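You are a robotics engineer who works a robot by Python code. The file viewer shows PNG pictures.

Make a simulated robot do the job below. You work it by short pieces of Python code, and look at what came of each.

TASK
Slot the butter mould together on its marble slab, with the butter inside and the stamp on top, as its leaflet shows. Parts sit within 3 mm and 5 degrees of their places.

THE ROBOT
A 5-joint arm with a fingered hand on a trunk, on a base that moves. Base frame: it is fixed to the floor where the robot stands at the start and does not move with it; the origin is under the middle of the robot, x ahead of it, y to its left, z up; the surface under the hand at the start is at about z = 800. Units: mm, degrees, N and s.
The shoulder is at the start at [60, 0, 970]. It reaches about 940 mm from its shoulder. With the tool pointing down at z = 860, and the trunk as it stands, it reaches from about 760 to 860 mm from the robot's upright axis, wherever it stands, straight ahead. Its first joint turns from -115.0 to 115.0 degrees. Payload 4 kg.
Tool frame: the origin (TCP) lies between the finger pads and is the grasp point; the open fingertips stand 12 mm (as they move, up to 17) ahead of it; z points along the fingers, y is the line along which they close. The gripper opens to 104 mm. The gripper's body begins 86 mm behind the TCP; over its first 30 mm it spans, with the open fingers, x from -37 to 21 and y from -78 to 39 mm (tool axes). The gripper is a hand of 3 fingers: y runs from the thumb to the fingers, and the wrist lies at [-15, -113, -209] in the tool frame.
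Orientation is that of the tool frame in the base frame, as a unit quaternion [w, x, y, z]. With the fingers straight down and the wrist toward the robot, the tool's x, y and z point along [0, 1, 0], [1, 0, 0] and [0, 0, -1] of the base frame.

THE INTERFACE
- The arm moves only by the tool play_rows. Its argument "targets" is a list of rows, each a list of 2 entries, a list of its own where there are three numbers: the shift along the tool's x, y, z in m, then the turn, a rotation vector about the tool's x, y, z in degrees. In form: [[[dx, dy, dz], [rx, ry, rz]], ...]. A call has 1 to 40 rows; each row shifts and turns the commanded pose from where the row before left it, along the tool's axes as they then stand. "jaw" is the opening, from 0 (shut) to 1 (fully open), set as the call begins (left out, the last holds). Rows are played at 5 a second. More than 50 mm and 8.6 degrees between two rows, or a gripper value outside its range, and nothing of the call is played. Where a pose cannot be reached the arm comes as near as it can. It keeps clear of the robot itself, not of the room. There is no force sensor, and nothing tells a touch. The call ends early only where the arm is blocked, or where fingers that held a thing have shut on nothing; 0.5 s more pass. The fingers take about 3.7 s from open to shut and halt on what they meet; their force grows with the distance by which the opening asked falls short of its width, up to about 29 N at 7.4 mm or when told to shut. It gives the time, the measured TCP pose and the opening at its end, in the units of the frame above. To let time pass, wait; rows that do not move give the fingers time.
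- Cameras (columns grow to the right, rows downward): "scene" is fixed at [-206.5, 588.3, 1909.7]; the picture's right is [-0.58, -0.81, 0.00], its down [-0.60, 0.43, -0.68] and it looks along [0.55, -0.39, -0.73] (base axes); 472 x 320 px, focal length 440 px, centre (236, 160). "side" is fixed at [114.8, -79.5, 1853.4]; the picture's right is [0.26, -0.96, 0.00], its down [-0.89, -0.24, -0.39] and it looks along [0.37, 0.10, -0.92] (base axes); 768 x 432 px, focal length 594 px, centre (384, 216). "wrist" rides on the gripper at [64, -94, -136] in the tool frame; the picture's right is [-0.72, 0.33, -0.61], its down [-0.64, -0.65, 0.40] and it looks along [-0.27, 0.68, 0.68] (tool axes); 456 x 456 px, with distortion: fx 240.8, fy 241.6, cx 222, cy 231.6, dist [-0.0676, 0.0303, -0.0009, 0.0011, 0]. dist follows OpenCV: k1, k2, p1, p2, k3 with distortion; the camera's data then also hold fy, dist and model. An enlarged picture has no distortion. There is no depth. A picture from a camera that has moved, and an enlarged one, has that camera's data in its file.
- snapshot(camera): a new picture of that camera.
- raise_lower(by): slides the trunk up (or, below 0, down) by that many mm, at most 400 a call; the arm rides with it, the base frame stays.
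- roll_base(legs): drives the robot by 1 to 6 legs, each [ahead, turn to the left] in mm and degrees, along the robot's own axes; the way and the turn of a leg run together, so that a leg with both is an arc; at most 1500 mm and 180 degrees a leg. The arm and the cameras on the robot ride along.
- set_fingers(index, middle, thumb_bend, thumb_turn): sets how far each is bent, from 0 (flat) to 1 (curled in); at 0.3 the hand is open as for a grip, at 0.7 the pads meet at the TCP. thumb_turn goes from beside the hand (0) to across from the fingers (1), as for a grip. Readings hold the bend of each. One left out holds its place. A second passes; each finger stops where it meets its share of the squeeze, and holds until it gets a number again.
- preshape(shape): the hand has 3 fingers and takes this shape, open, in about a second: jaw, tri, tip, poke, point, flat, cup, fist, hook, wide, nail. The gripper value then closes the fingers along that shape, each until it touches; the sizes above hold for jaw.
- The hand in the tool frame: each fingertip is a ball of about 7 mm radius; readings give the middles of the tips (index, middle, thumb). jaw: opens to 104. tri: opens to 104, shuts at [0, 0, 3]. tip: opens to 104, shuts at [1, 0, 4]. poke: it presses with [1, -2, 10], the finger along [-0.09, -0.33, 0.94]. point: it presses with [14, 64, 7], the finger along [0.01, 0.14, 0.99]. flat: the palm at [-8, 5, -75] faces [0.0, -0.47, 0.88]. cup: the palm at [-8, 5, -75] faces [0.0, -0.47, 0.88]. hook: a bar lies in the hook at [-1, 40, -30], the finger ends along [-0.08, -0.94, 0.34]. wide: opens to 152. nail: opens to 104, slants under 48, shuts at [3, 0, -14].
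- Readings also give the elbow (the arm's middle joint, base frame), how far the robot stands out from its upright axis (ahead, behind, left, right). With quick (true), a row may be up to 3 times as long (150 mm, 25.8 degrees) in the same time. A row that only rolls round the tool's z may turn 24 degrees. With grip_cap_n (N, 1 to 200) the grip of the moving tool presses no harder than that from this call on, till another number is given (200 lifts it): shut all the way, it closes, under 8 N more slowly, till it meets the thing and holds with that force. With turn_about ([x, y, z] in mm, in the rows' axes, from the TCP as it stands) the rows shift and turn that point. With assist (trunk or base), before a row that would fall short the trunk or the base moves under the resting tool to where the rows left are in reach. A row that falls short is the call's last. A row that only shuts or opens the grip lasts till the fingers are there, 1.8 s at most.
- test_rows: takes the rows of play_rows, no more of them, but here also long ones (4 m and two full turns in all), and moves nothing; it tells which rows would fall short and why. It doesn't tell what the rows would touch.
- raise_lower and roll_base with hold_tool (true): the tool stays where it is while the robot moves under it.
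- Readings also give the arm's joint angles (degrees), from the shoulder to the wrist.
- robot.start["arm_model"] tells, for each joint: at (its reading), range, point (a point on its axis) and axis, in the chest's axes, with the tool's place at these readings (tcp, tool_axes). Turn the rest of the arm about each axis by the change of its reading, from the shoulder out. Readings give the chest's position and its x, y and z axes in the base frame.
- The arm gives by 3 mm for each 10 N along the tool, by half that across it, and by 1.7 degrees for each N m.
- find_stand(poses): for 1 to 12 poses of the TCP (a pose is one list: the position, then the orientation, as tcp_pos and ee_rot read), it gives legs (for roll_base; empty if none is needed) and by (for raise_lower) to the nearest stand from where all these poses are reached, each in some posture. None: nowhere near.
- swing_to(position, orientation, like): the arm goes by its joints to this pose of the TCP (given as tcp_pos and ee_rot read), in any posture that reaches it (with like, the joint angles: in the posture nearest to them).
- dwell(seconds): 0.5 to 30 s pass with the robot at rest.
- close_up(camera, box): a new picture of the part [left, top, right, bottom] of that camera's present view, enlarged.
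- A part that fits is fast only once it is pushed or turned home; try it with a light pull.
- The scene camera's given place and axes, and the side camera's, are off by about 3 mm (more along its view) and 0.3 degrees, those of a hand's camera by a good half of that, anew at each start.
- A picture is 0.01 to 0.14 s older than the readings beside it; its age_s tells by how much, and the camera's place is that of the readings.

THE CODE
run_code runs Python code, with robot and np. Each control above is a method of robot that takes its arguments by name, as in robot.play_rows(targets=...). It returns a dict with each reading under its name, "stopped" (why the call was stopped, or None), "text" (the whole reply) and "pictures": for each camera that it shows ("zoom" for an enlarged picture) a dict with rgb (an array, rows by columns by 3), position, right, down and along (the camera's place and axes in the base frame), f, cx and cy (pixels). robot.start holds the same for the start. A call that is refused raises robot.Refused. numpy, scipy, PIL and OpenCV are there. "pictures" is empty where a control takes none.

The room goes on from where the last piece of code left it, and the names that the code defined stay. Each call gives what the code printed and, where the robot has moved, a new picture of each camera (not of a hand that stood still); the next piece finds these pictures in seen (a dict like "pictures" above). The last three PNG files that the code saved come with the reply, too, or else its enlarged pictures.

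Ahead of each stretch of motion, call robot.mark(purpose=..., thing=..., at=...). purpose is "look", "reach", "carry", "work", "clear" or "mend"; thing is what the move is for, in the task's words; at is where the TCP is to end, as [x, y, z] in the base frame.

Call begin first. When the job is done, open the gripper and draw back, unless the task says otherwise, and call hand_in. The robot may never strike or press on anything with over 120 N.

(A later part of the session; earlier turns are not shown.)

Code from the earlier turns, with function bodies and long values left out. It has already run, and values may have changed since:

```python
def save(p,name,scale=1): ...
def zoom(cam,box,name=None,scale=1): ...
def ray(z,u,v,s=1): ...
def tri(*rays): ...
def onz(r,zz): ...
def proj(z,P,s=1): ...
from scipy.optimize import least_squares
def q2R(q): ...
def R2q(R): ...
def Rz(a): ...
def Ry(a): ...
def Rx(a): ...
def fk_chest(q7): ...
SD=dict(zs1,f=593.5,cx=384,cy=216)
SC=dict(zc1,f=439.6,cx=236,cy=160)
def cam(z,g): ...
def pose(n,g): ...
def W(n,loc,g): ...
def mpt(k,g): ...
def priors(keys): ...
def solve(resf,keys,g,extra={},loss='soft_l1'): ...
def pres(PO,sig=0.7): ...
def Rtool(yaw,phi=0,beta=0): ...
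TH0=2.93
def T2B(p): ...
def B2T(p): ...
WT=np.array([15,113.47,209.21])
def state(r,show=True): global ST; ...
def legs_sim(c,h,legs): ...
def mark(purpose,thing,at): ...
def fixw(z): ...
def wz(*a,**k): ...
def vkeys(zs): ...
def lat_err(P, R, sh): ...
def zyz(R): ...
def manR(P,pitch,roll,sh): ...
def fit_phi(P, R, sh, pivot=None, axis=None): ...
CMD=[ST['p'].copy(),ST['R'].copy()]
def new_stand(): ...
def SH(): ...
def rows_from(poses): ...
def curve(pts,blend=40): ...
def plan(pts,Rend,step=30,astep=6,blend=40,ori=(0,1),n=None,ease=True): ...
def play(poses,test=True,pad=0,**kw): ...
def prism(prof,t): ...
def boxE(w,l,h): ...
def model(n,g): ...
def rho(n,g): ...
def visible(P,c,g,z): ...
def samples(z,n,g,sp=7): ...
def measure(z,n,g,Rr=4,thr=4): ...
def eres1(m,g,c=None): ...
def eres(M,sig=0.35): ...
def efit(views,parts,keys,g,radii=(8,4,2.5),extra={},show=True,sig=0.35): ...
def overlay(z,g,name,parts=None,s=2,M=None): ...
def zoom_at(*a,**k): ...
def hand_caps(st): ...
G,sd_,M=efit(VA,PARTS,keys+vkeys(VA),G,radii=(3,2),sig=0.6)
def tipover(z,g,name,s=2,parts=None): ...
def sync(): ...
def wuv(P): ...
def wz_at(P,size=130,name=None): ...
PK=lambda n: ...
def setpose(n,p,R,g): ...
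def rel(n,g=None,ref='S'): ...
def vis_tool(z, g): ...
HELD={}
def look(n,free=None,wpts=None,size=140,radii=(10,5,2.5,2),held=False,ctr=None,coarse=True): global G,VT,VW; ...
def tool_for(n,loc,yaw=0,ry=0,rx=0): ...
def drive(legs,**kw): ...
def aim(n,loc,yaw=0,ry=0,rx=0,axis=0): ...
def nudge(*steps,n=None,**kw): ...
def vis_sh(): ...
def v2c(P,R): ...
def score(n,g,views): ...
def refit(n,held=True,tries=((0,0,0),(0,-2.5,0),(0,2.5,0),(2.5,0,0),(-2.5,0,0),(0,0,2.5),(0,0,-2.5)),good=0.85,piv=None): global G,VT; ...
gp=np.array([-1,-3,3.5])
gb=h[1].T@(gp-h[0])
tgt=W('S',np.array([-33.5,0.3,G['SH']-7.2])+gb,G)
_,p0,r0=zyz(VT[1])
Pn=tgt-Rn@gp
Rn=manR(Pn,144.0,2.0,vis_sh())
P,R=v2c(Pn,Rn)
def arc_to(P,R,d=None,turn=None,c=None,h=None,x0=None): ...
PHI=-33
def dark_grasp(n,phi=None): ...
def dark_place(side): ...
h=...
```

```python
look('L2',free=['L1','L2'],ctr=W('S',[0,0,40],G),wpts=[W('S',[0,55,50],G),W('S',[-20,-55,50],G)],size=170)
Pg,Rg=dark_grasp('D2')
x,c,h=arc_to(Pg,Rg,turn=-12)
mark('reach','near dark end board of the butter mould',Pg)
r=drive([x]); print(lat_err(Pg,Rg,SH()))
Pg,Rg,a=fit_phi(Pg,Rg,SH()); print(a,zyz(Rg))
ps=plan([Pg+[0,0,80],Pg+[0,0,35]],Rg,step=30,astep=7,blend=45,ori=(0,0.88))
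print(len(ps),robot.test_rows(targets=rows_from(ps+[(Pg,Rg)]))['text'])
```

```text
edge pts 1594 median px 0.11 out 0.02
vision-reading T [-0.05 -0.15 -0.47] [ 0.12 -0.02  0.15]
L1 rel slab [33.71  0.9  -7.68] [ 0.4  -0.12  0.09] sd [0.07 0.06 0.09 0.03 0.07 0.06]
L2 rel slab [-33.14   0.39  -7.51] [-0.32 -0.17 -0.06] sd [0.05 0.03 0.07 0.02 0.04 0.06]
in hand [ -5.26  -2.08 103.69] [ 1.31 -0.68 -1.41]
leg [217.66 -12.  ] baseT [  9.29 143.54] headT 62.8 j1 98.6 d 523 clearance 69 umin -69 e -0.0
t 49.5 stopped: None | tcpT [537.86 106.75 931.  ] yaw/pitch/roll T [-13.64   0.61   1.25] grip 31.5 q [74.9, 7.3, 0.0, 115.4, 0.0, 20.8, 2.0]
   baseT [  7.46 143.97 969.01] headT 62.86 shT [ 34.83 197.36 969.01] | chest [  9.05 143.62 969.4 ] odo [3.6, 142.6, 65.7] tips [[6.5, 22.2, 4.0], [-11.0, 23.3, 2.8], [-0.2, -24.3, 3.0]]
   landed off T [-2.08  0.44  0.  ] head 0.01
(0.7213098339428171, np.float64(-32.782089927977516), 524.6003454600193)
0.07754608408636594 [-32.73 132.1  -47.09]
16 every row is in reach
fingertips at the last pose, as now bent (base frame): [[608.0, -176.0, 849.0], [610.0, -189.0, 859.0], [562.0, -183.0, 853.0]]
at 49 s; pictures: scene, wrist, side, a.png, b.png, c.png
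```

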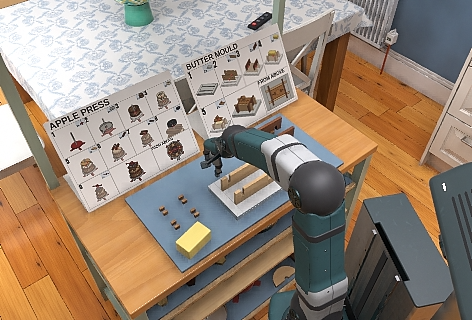

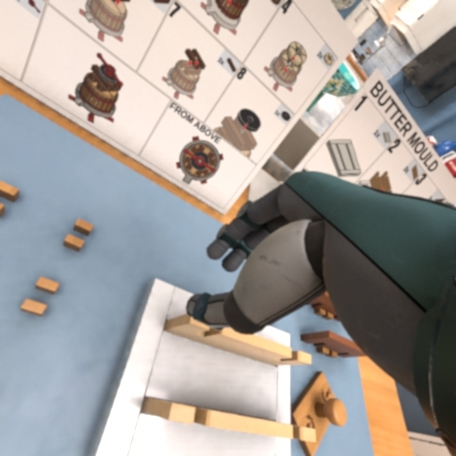

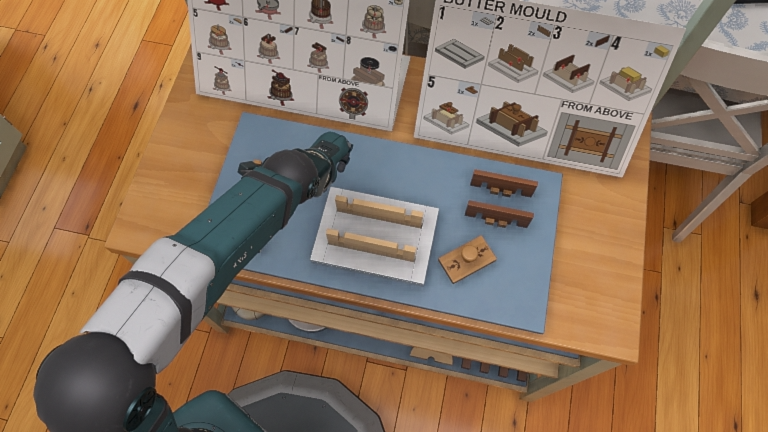

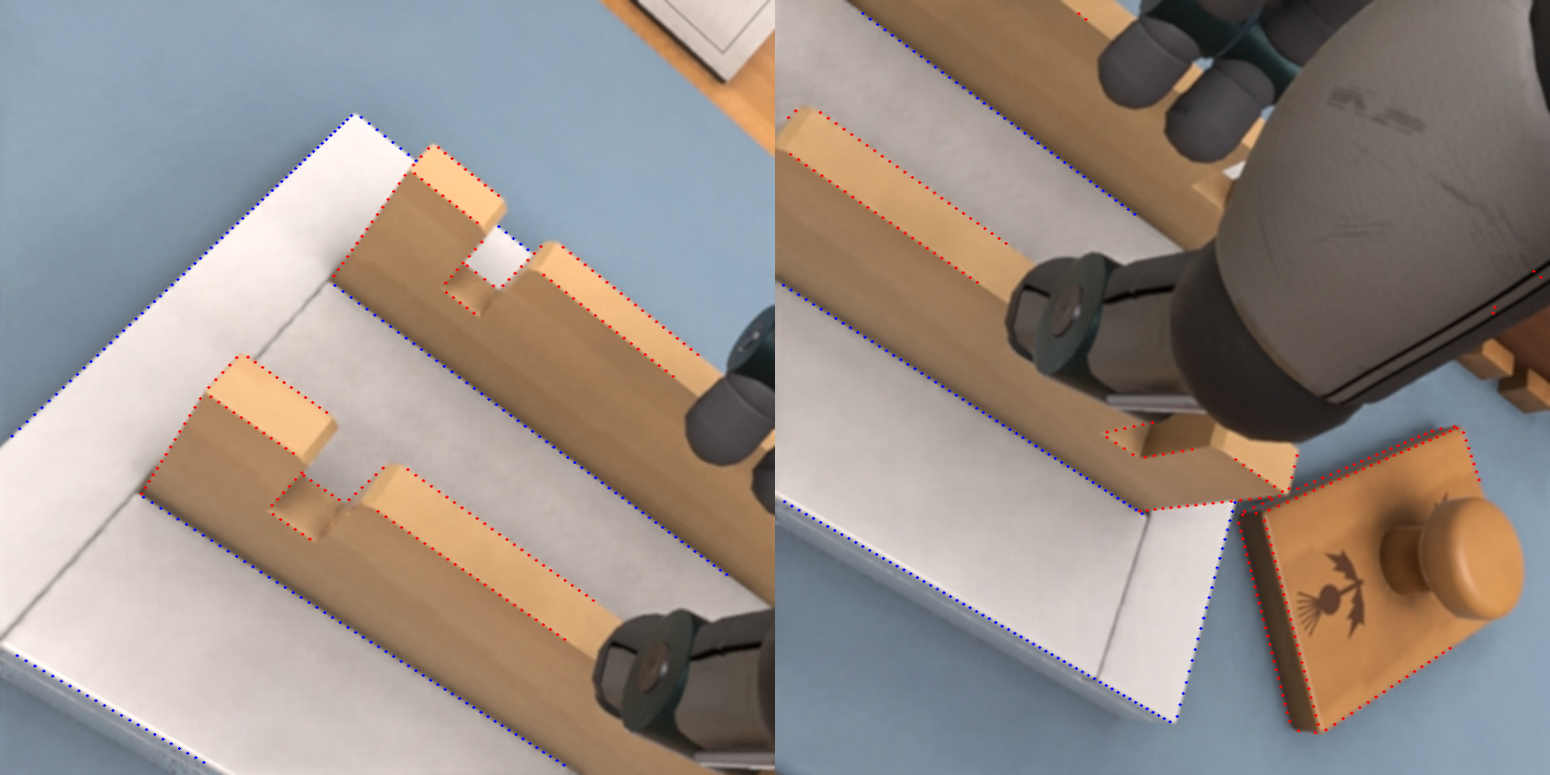

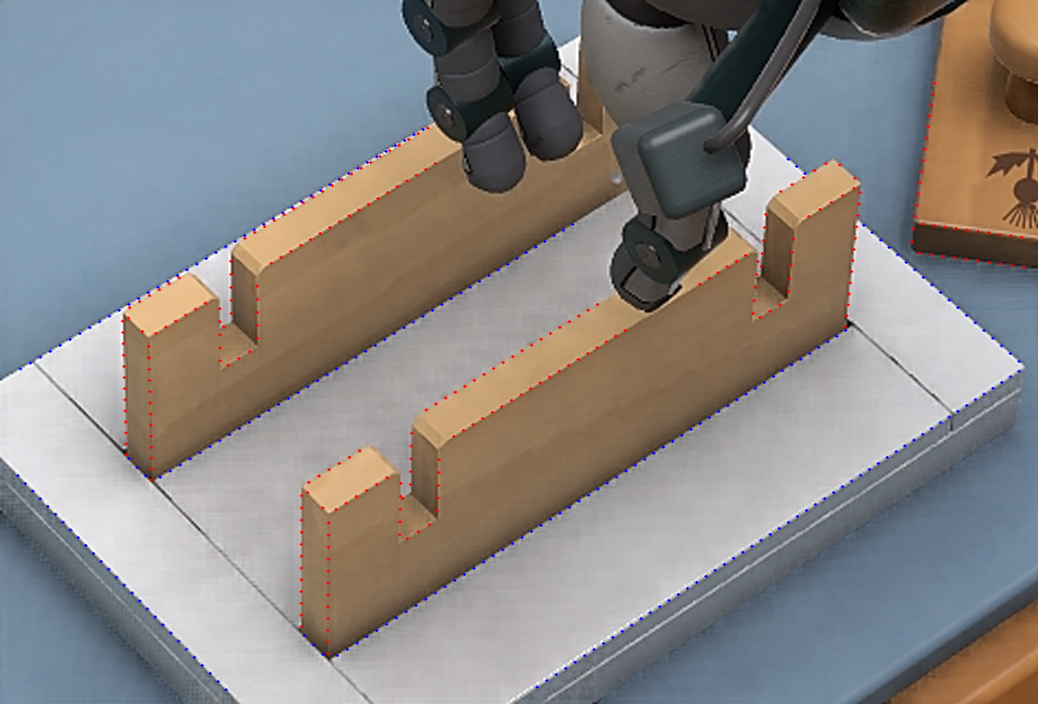

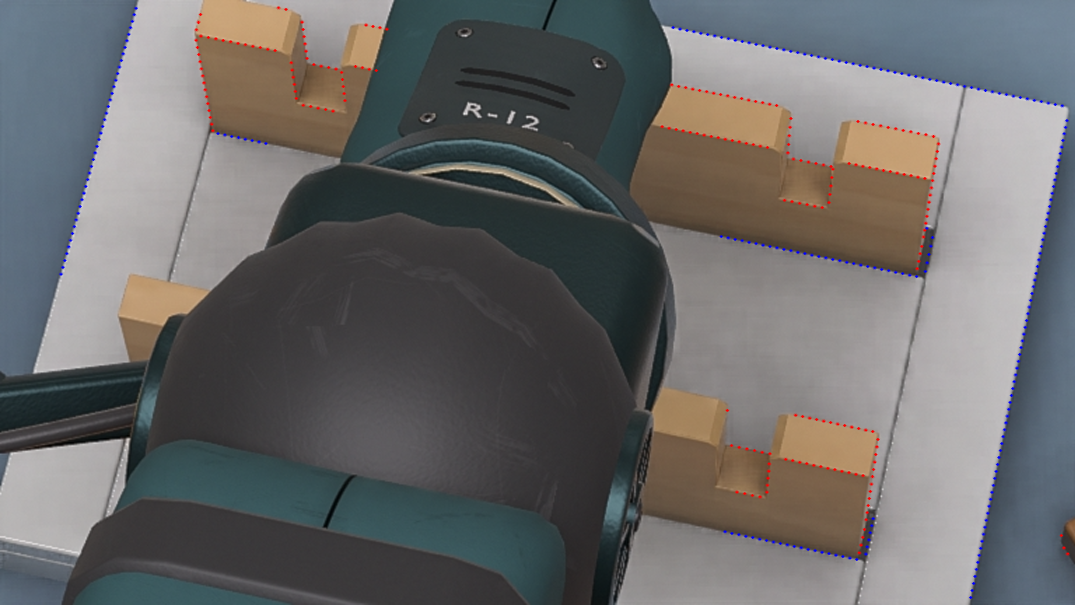

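```python
r=play(ps)
look('D2',free=[],size=110)
```

```text
t 53.2 stopped: None | tcpT [ 576.74 -209.65  891.  ] yaw/pitch/roll T [  0.02   0.02 -32.69] grip 31.5 q [98.5, 31.4, 0.0, 92.2, 0.0, 8.6, -47.0]
   baseT [  9.87 144.01 969.84] headT 62.78 shT [ 37.31 197.37 969.84] | chest [  9.27 144.01 969.4 ] odo [3.5, 142.4, 65.7] tips [[6.5, 22.2, 4.0], [-11.0, 23.3, 2.8], [-0.2, -24.3, 3.0]]
   rows 16 meas-cmd T [ 1.81 -0.31  0.86] [ 0.23  0.02 -0.13]
edge pts 990 median px 0.17 out 0.06
vision-reading T [ 0.38 -0.1  -0.23] [-0.05 -0.07  0.31]
in hand [48.27 -4.03 61.34] [-0.12  0.14 32.74]
at 53 s; pictures: scene, wrist, side, a.png, b.png, c.png
```

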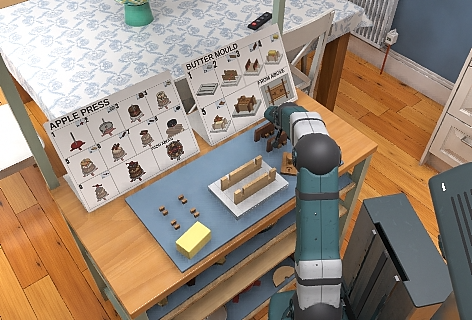

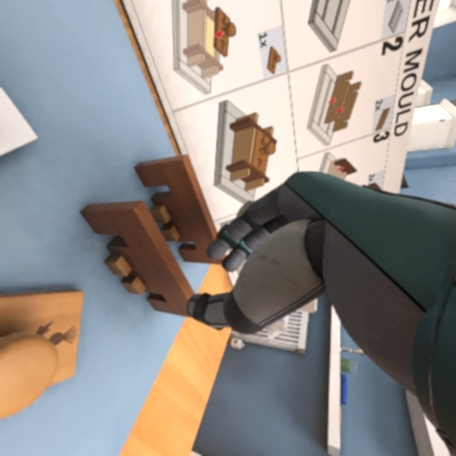

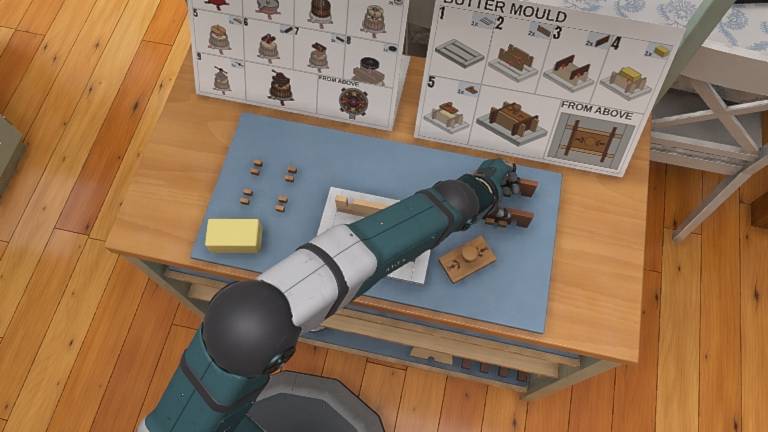

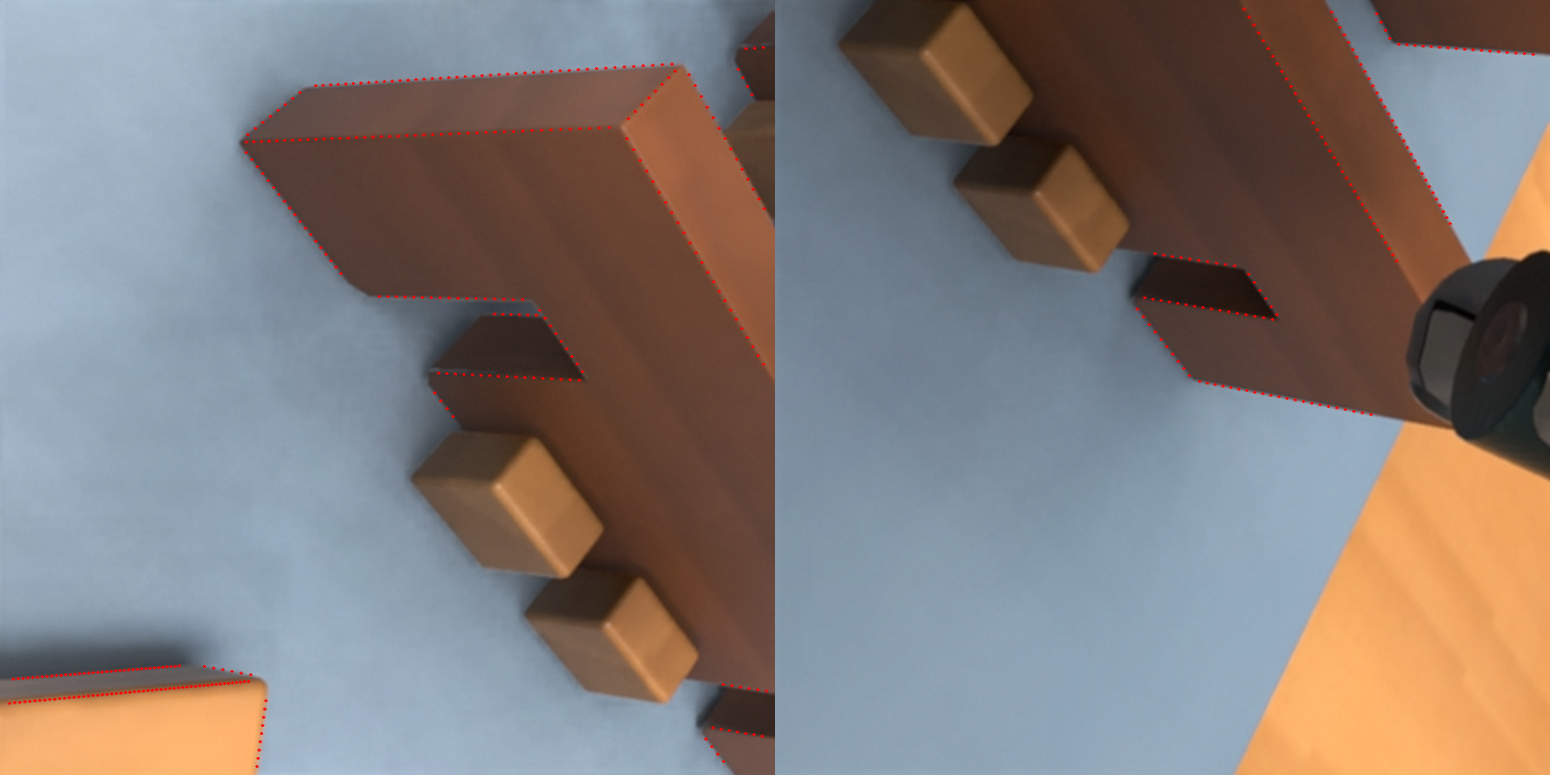

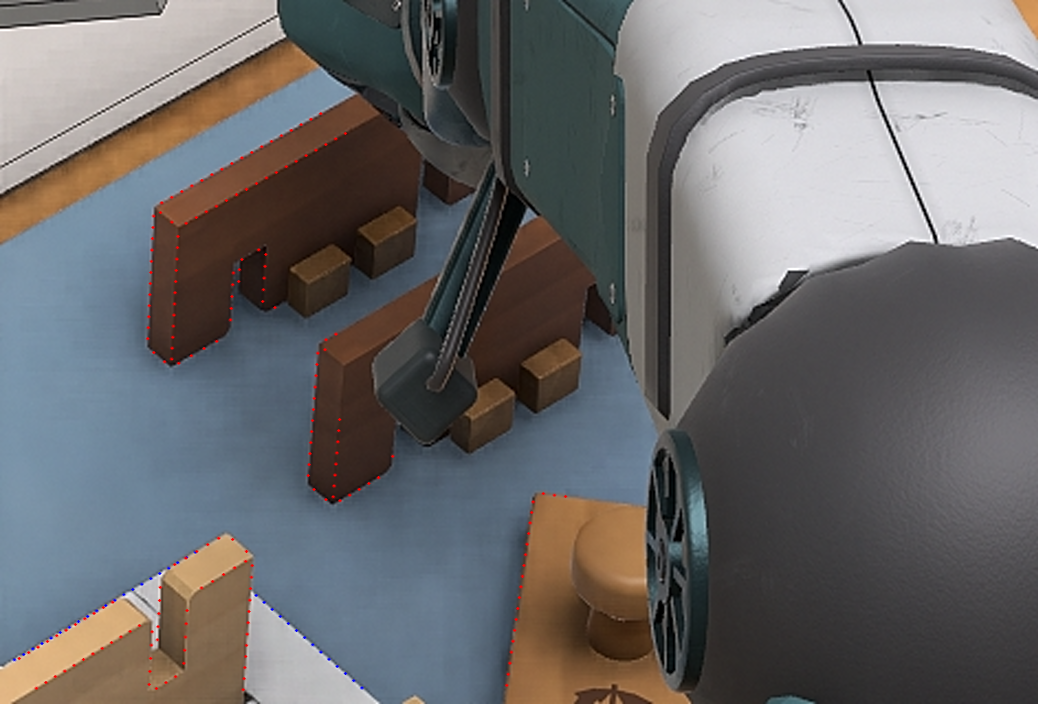

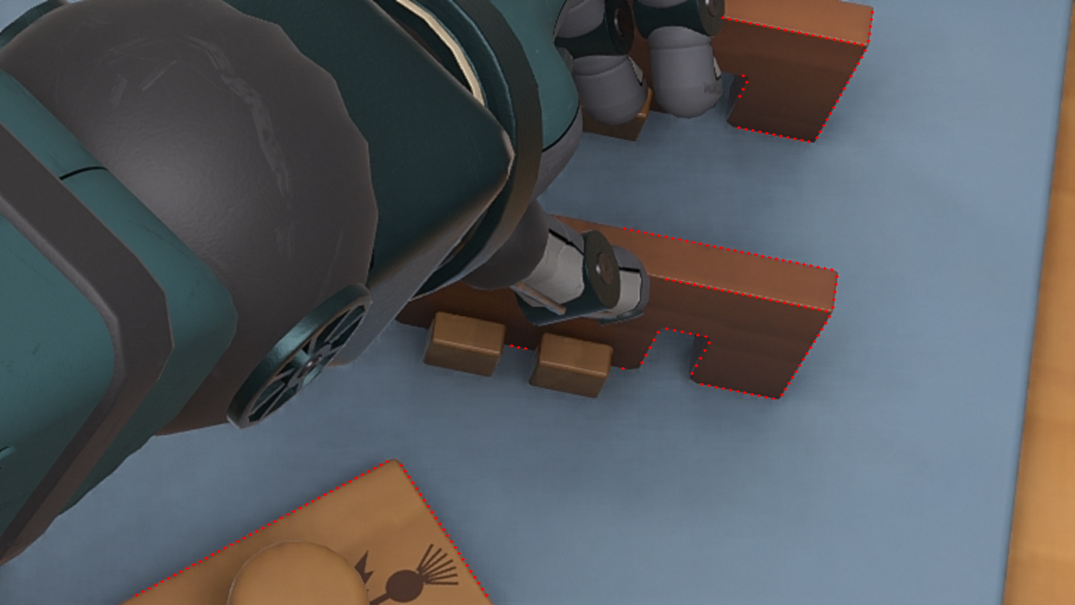

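```python
Pg,Rg=dark_grasp('D2'); Pg,Rg,a=fit_phi(Pg,Rg,vis_sh()); print(a)
P,R=v2c(Pg,Rg); P=0.6*P+0.4*Pg
r=play(plan([P],R,step=11))
r=play([],test=False,pad=1,jaw=0.03,grip_cap_n=200); print(r['bend'])
look('D2',held=True,size=120); refit('D2',good=.7,piv=[0,-8,40])
```

```text
0.4272011486426413
t 54.7 stopped: None | tcpT [ 574.46 -211.14  853.9 ] yaw/pitch/roll T [  0.05   0.2  -32.87] grip 31.5 q [98.6, 34.3, 0.0, 93.9, 0.0, 3.9, -47.1]
   baseT [  8.35 142.57 968.17] headT 62.84 shT [ 35.73 195.95 968.17] | chest [  9.27 144.01 969.4 ] odo [3.5, 142.4, 65.7] tips [[6.5, 22.2, 4.0], [-11.0, 23.3, 2.8], [-0.2, -24.3, 3.0]]
   rows 5 meas-cmd T [ 0.84 -2.05 -0.87] [-0.11  0.15  0.09]
t 56.4 stopped: None | tcpT [ 574.85 -211.26  854.  ] yaw/pitch/roll T [  0.05   0.2  -32.87] grip 7.3 q [98.6, 34.3, 0.0, 93.9, 0.0, 3.9, -47.1]
   baseT [  8.74 142.45 968.27] headT 62.84 shT [ 36.13 195.83 968.27] | chest [  9.47 144.   969.4 ] odo [3.5, 142.4, 65.7] tips [[8.4, 7.6, 3.3], [-11.0, 10.2, 3.6], [1.5, -9.9, 2.3]]
   rows 1 meas-cmd T [ 1.23 -2.17 -0.77] [-0.11  0.15  0.09]
[0.69, 0.68, 0.67, 1.0]
edge pts 846 median px 0.20 out 0.05
vision-reading T [0.52 0.54 0.29] [ 0.14 -0.31  0.25]
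D2 rel slab [  84.33 -213.96  -21.12] [0.64 3.7  0.07] sd [0.03 0.03 0.06 0.03 0.05 0.04]
in hand [30.   -2.92 29.35] [ 2.46  2.95 32.85]
score 0.71 D2 rel slab [  84.33 -213.96  -21.12] [0.64 3.7  0.07] in hand [30.   -2.92 29.35] [ 2.46  2.95 32.85]
at 56 s; pictures: scene, wrist, side, a.png, b.png, c.png
```

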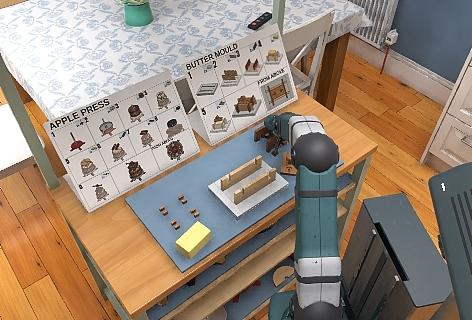

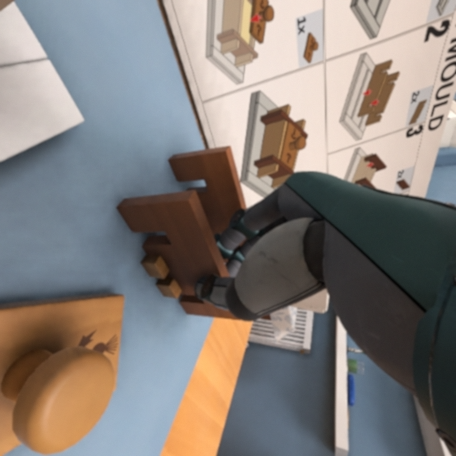

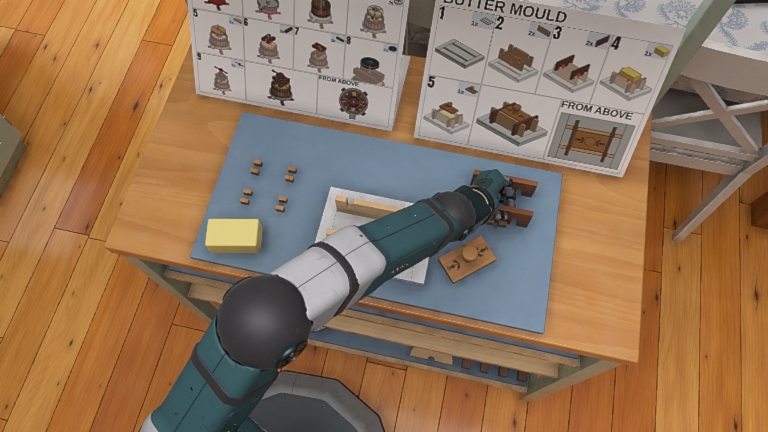

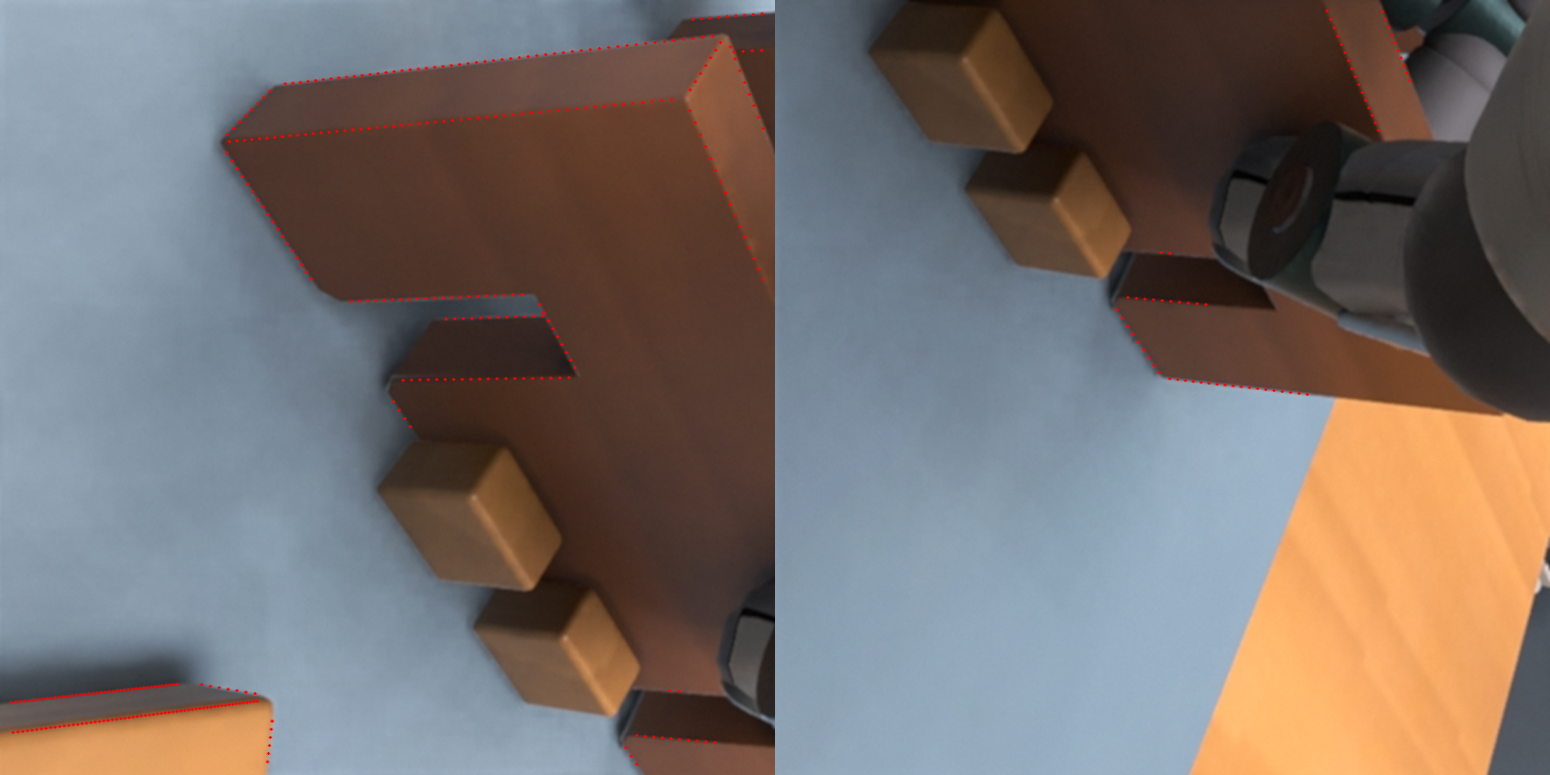

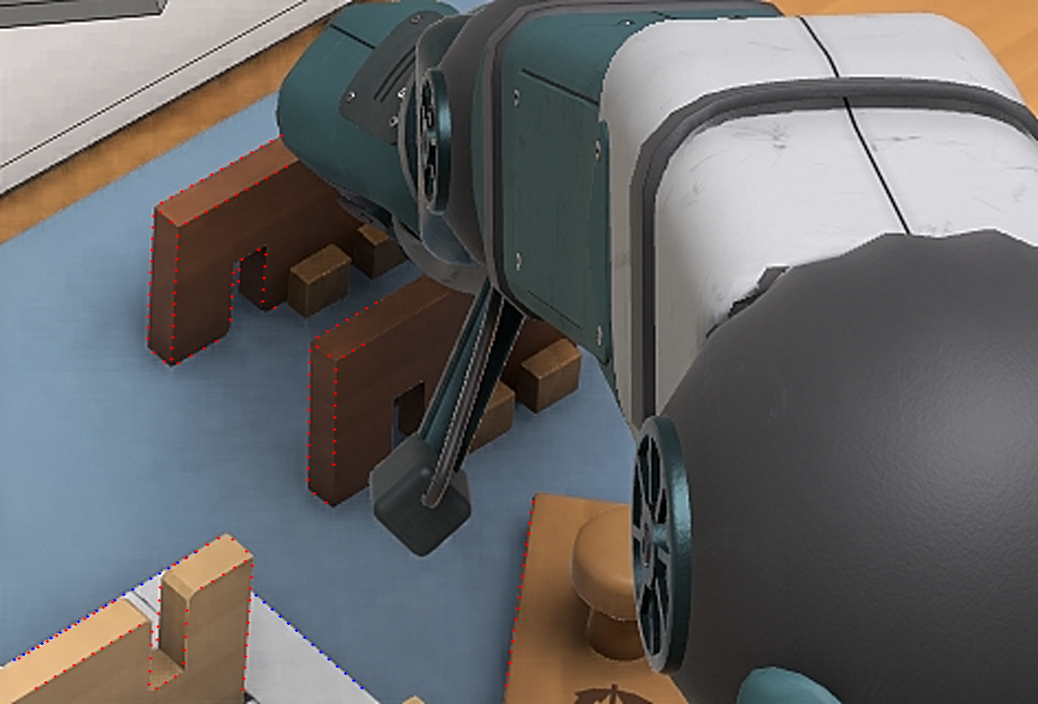

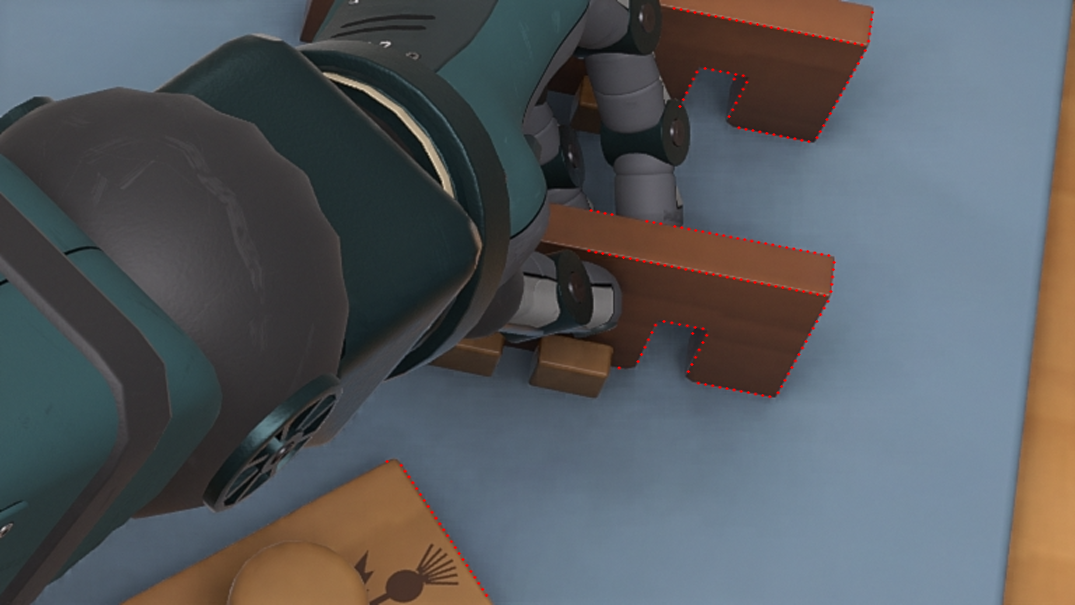

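```python
mark('carry','near dark end board to the left notches of the sides',dark_place(1)[0])
r=nudge([1,0,22],[0,0,80],step=15,ease=True,blend=5)
look('D2',held=True,size=120); refit('D2',good=.7,piv=[0,-8,40])
```

```text
t 58.6 stopped: None | tcpT [ 577.04 -209.67  956.4 ] yaw/pitch/roll T [  0.17   0.07 -32.69] grip 6.7 q [98.4, 27.0, 0.0, 87.6, 0.0, 17.6, -47.0]
   baseT [  8.64 142.85 968.55] headT 62.83 shT [ 36.03 196.23 968.55] | chest [  9.28 144.11 969.4 ] odo [3.5, 142.4, 65.7] tips [[4.3, 8.3, 4.2], [-11.0, 10.2, 3.6], [0.4, -12.0, 2.3]]
   rows 9 meas-cmd T [ 2.42 -0.58 -0.37] [0.07 0.02 0.16]
edge pts 683 median px 0.17 out 0.07
vision-reading T [0.74 0.17 0.22] [ 0.   -0.03  0.12]
D2 rel slab [  85.3  -214.17   81.78] [2.26 4.04 0.12] sd [0.06 0.03 0.1  0.03 0.03 0.03]
in hand [28.49 -4.26 29.67] [ 3.93  2.24 32.81]
score 0.73 D2 rel slab [  85.3  -214.17   81.78] [2.26 4.04 0.12] in hand [28.49 -4.26 29.67] [ 3.93  2.24 32.81]
at 59 s; pictures: scene, wrist, side, a.png, b.png, c.png
```

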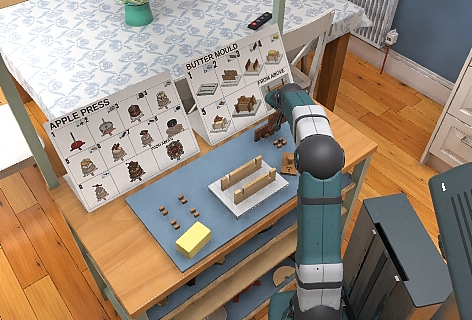

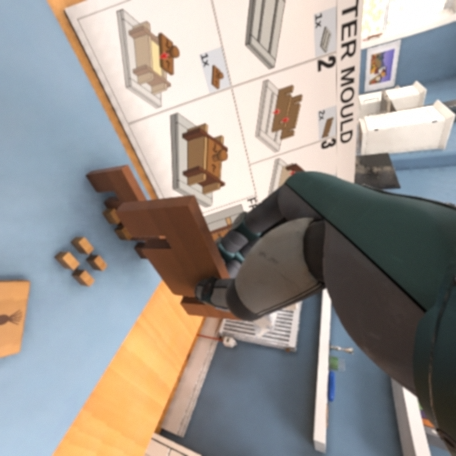

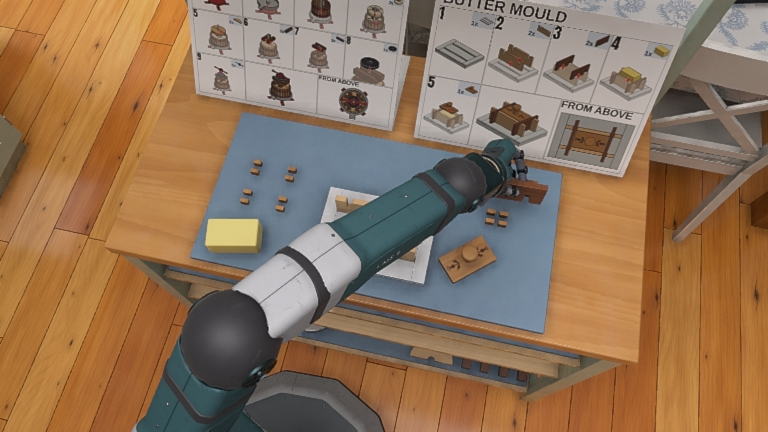

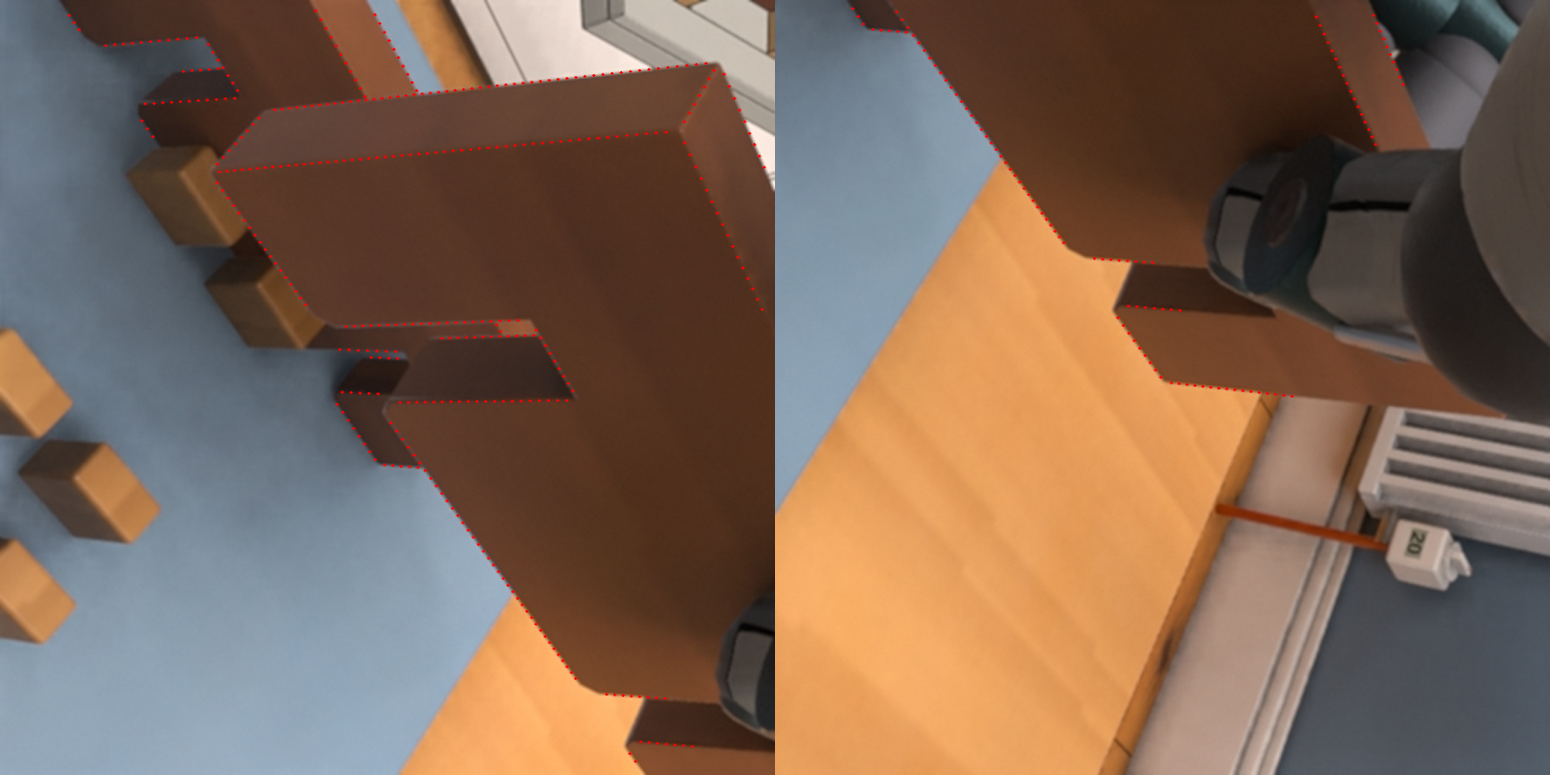

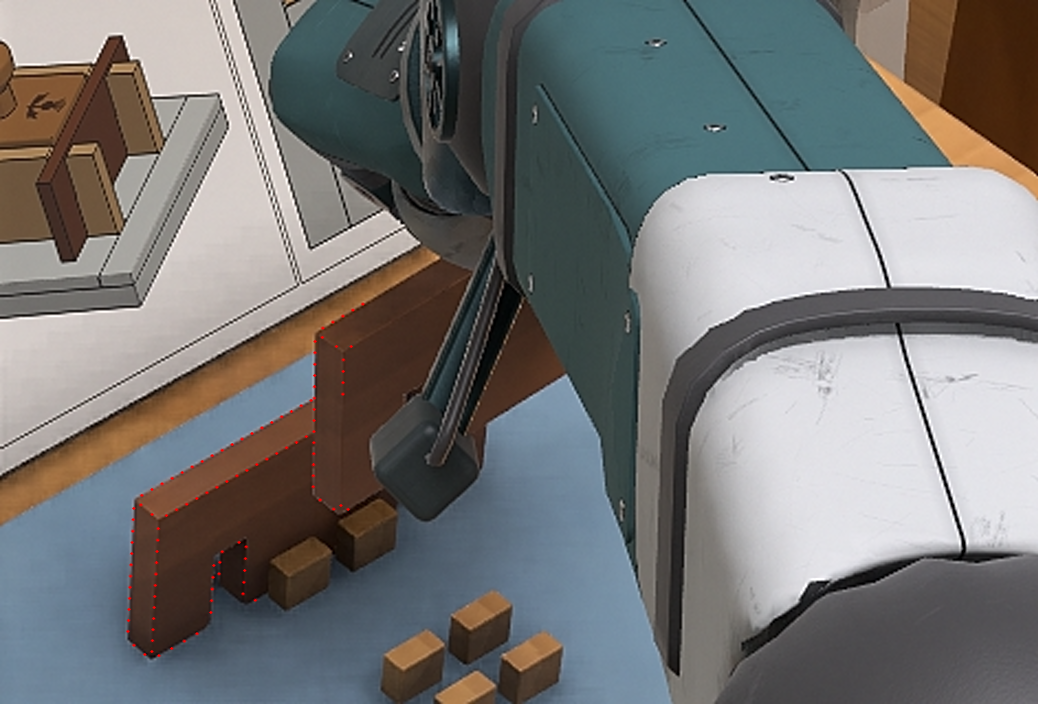

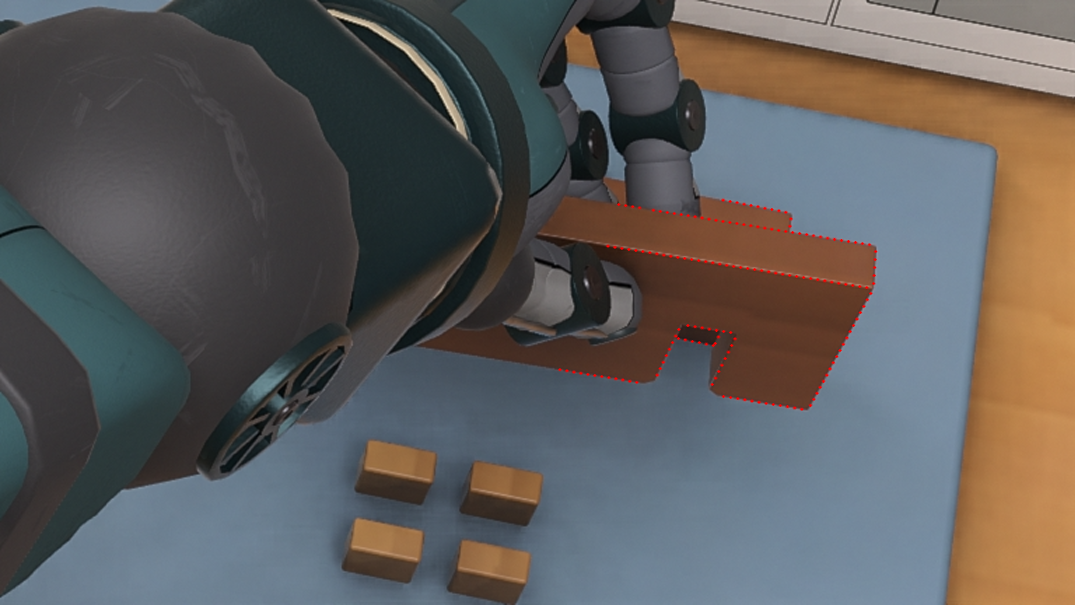

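```python
def notch(side):
    a=W('L1',[0,side*G['NP']/2,G['LH']],G); b=W('L2',[0,side*G['NP']/2,G['LH']],G); ps,Rs=pose('S',G)
    a=Rs.T@(a-ps); b=Rs.T@(b-ps); m=(a+b)/2
    return m[0],m[1],m[2]-G['SH'],90+np.degrees(np.arctan2(a[1]-b[1],a[0]-b[0])),a[0]-b[0]
nx,ny,nz,nyaw,nsp=notch(1); print(notch(1),notch(-1))
P,R,pp,Rp=tool_for('D2',[nx,ny,nz+3],yaw=nyaw)
x,c,h=arc_to(P,R,d=650,x0=[-800,60])
def ride(x):
    loc=Rz(-ST['h'])@(ST['p']-ST['c'])
    for t in np.linspace(0,1,6):
        cc,hh,s=legs_sim(ST['c'],ST['h'],[np.array(x)*t]); print(B2T(np.array([*cc,ST['c'][2]])+Rz(hh)@loc),end=' ')
    print()
ride(x); print(B2T(P),zyz(R),B2T(P-R@WT))
for nm,a,b in(('leaf BR',(1248/2,352/2),(893/3,298/3)),('leaf TR',(1370/2,56/2),(830/3,70/3)),('leaf BL',(829/2,274/2),(634/3,437/3))): print(nm,B2T(tri(ray(SD,*a),ray(SC,*b))[0]))
```

```text
(np.float64(0.09427556932884329), np.float64(54.12522832475409), np.float64(52.00454168781836), np.float64(90.30002622786444), np.float64(66.22674285543641)) (np.float64(0.17486507489335068), np.float64(-52.85574654636224), np.float64(51.981182848217216), np.float64(90.29494705041458), np.float64(67.5766829755485))
leg [-817.3    60.22] baseT [  48.65 -636.  ] headT 123.1 j1 68.4 d 650 clearance 62 umin -77 e 0.0
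[ 577.04 -209.67  956.4 ] [ 579.22 -235.48  956.4 ] [ 586.75 -260.27  956.4 ] [ 599.28 -282.95  956.4 ] [ 616.27 -302.51  956.4 ] [ 636.96 -318.09  956.4 ] 
[495.64  67.73 930.05] [ 57.61 128.95 -43.81] [ 391.74  -55.37 1105.89]
leaf BR [ 733.22 -438.36  795.02]
leaf TR [ 876.75 -431.78 1063.29]
leaf BL [728.6  -13.36 803.78]
at 59 s; pictures: none, as the robot has not moved
```

```python
r=drive([x]); print(lat_err(P,R,SH()))
look('D2',held=True,size=120); refit('D2',good=.7,piv=[0,-8,40])
P,R=aim('D2',[nx,ny,nz+6],yaw=nyaw)
```

```text
t 63.4 stopped: None | tcpT [ 633.91 -291.78  956.7 ] yaw/pitch/roll T [ 59.55   0.1  -32.79] grip 6.1 q [98.4, 27.0, 0.0, 87.7, 0.0, 17.5, -47.0]
   baseT [  41.18 -601.22  969.44] headT 122.21 shT [   9.2  -550.45  969.44] | chest [  41.51 -599.51  970.7 ] odo [71.4, -596.6, 125.1] tips [[4.3, 8.3, 4.2], [-9.8, 10.1, 3.6], [-0.1, -11.0, 2.8]]
   landed off T [-6.75 35.58  0.  ] head -0.85
(-25.88006637074851, np.float64(57.60776800464162), 625.1174709718268)
edge pts 875 median px 0.19 out 0.07
vision-reading T [ 0.94  0.2  -0.22] [ 0.24 -0.    0.19]
D2 rel slab [ 138.42 -302.85   81.15] [60.81  2.56 -0.8 ] sd [0.04 0.02 0.07 0.02 0.03 0.02]
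in hand [28.54 -2.87 30.22] [ 2.45  1.59 31.88]
score 0.73 D2 rel slab [ 138.42 -302.85   81.15] [60.81  2.56 -0.8 ] in hand [28.54 -2.87 30.22] [ 2.45  1.59 31.88]
   forced turn about part axis 0 -3.23
at 63 s; pictures: scene, wrist, side, a.png, b.png, c.png
```

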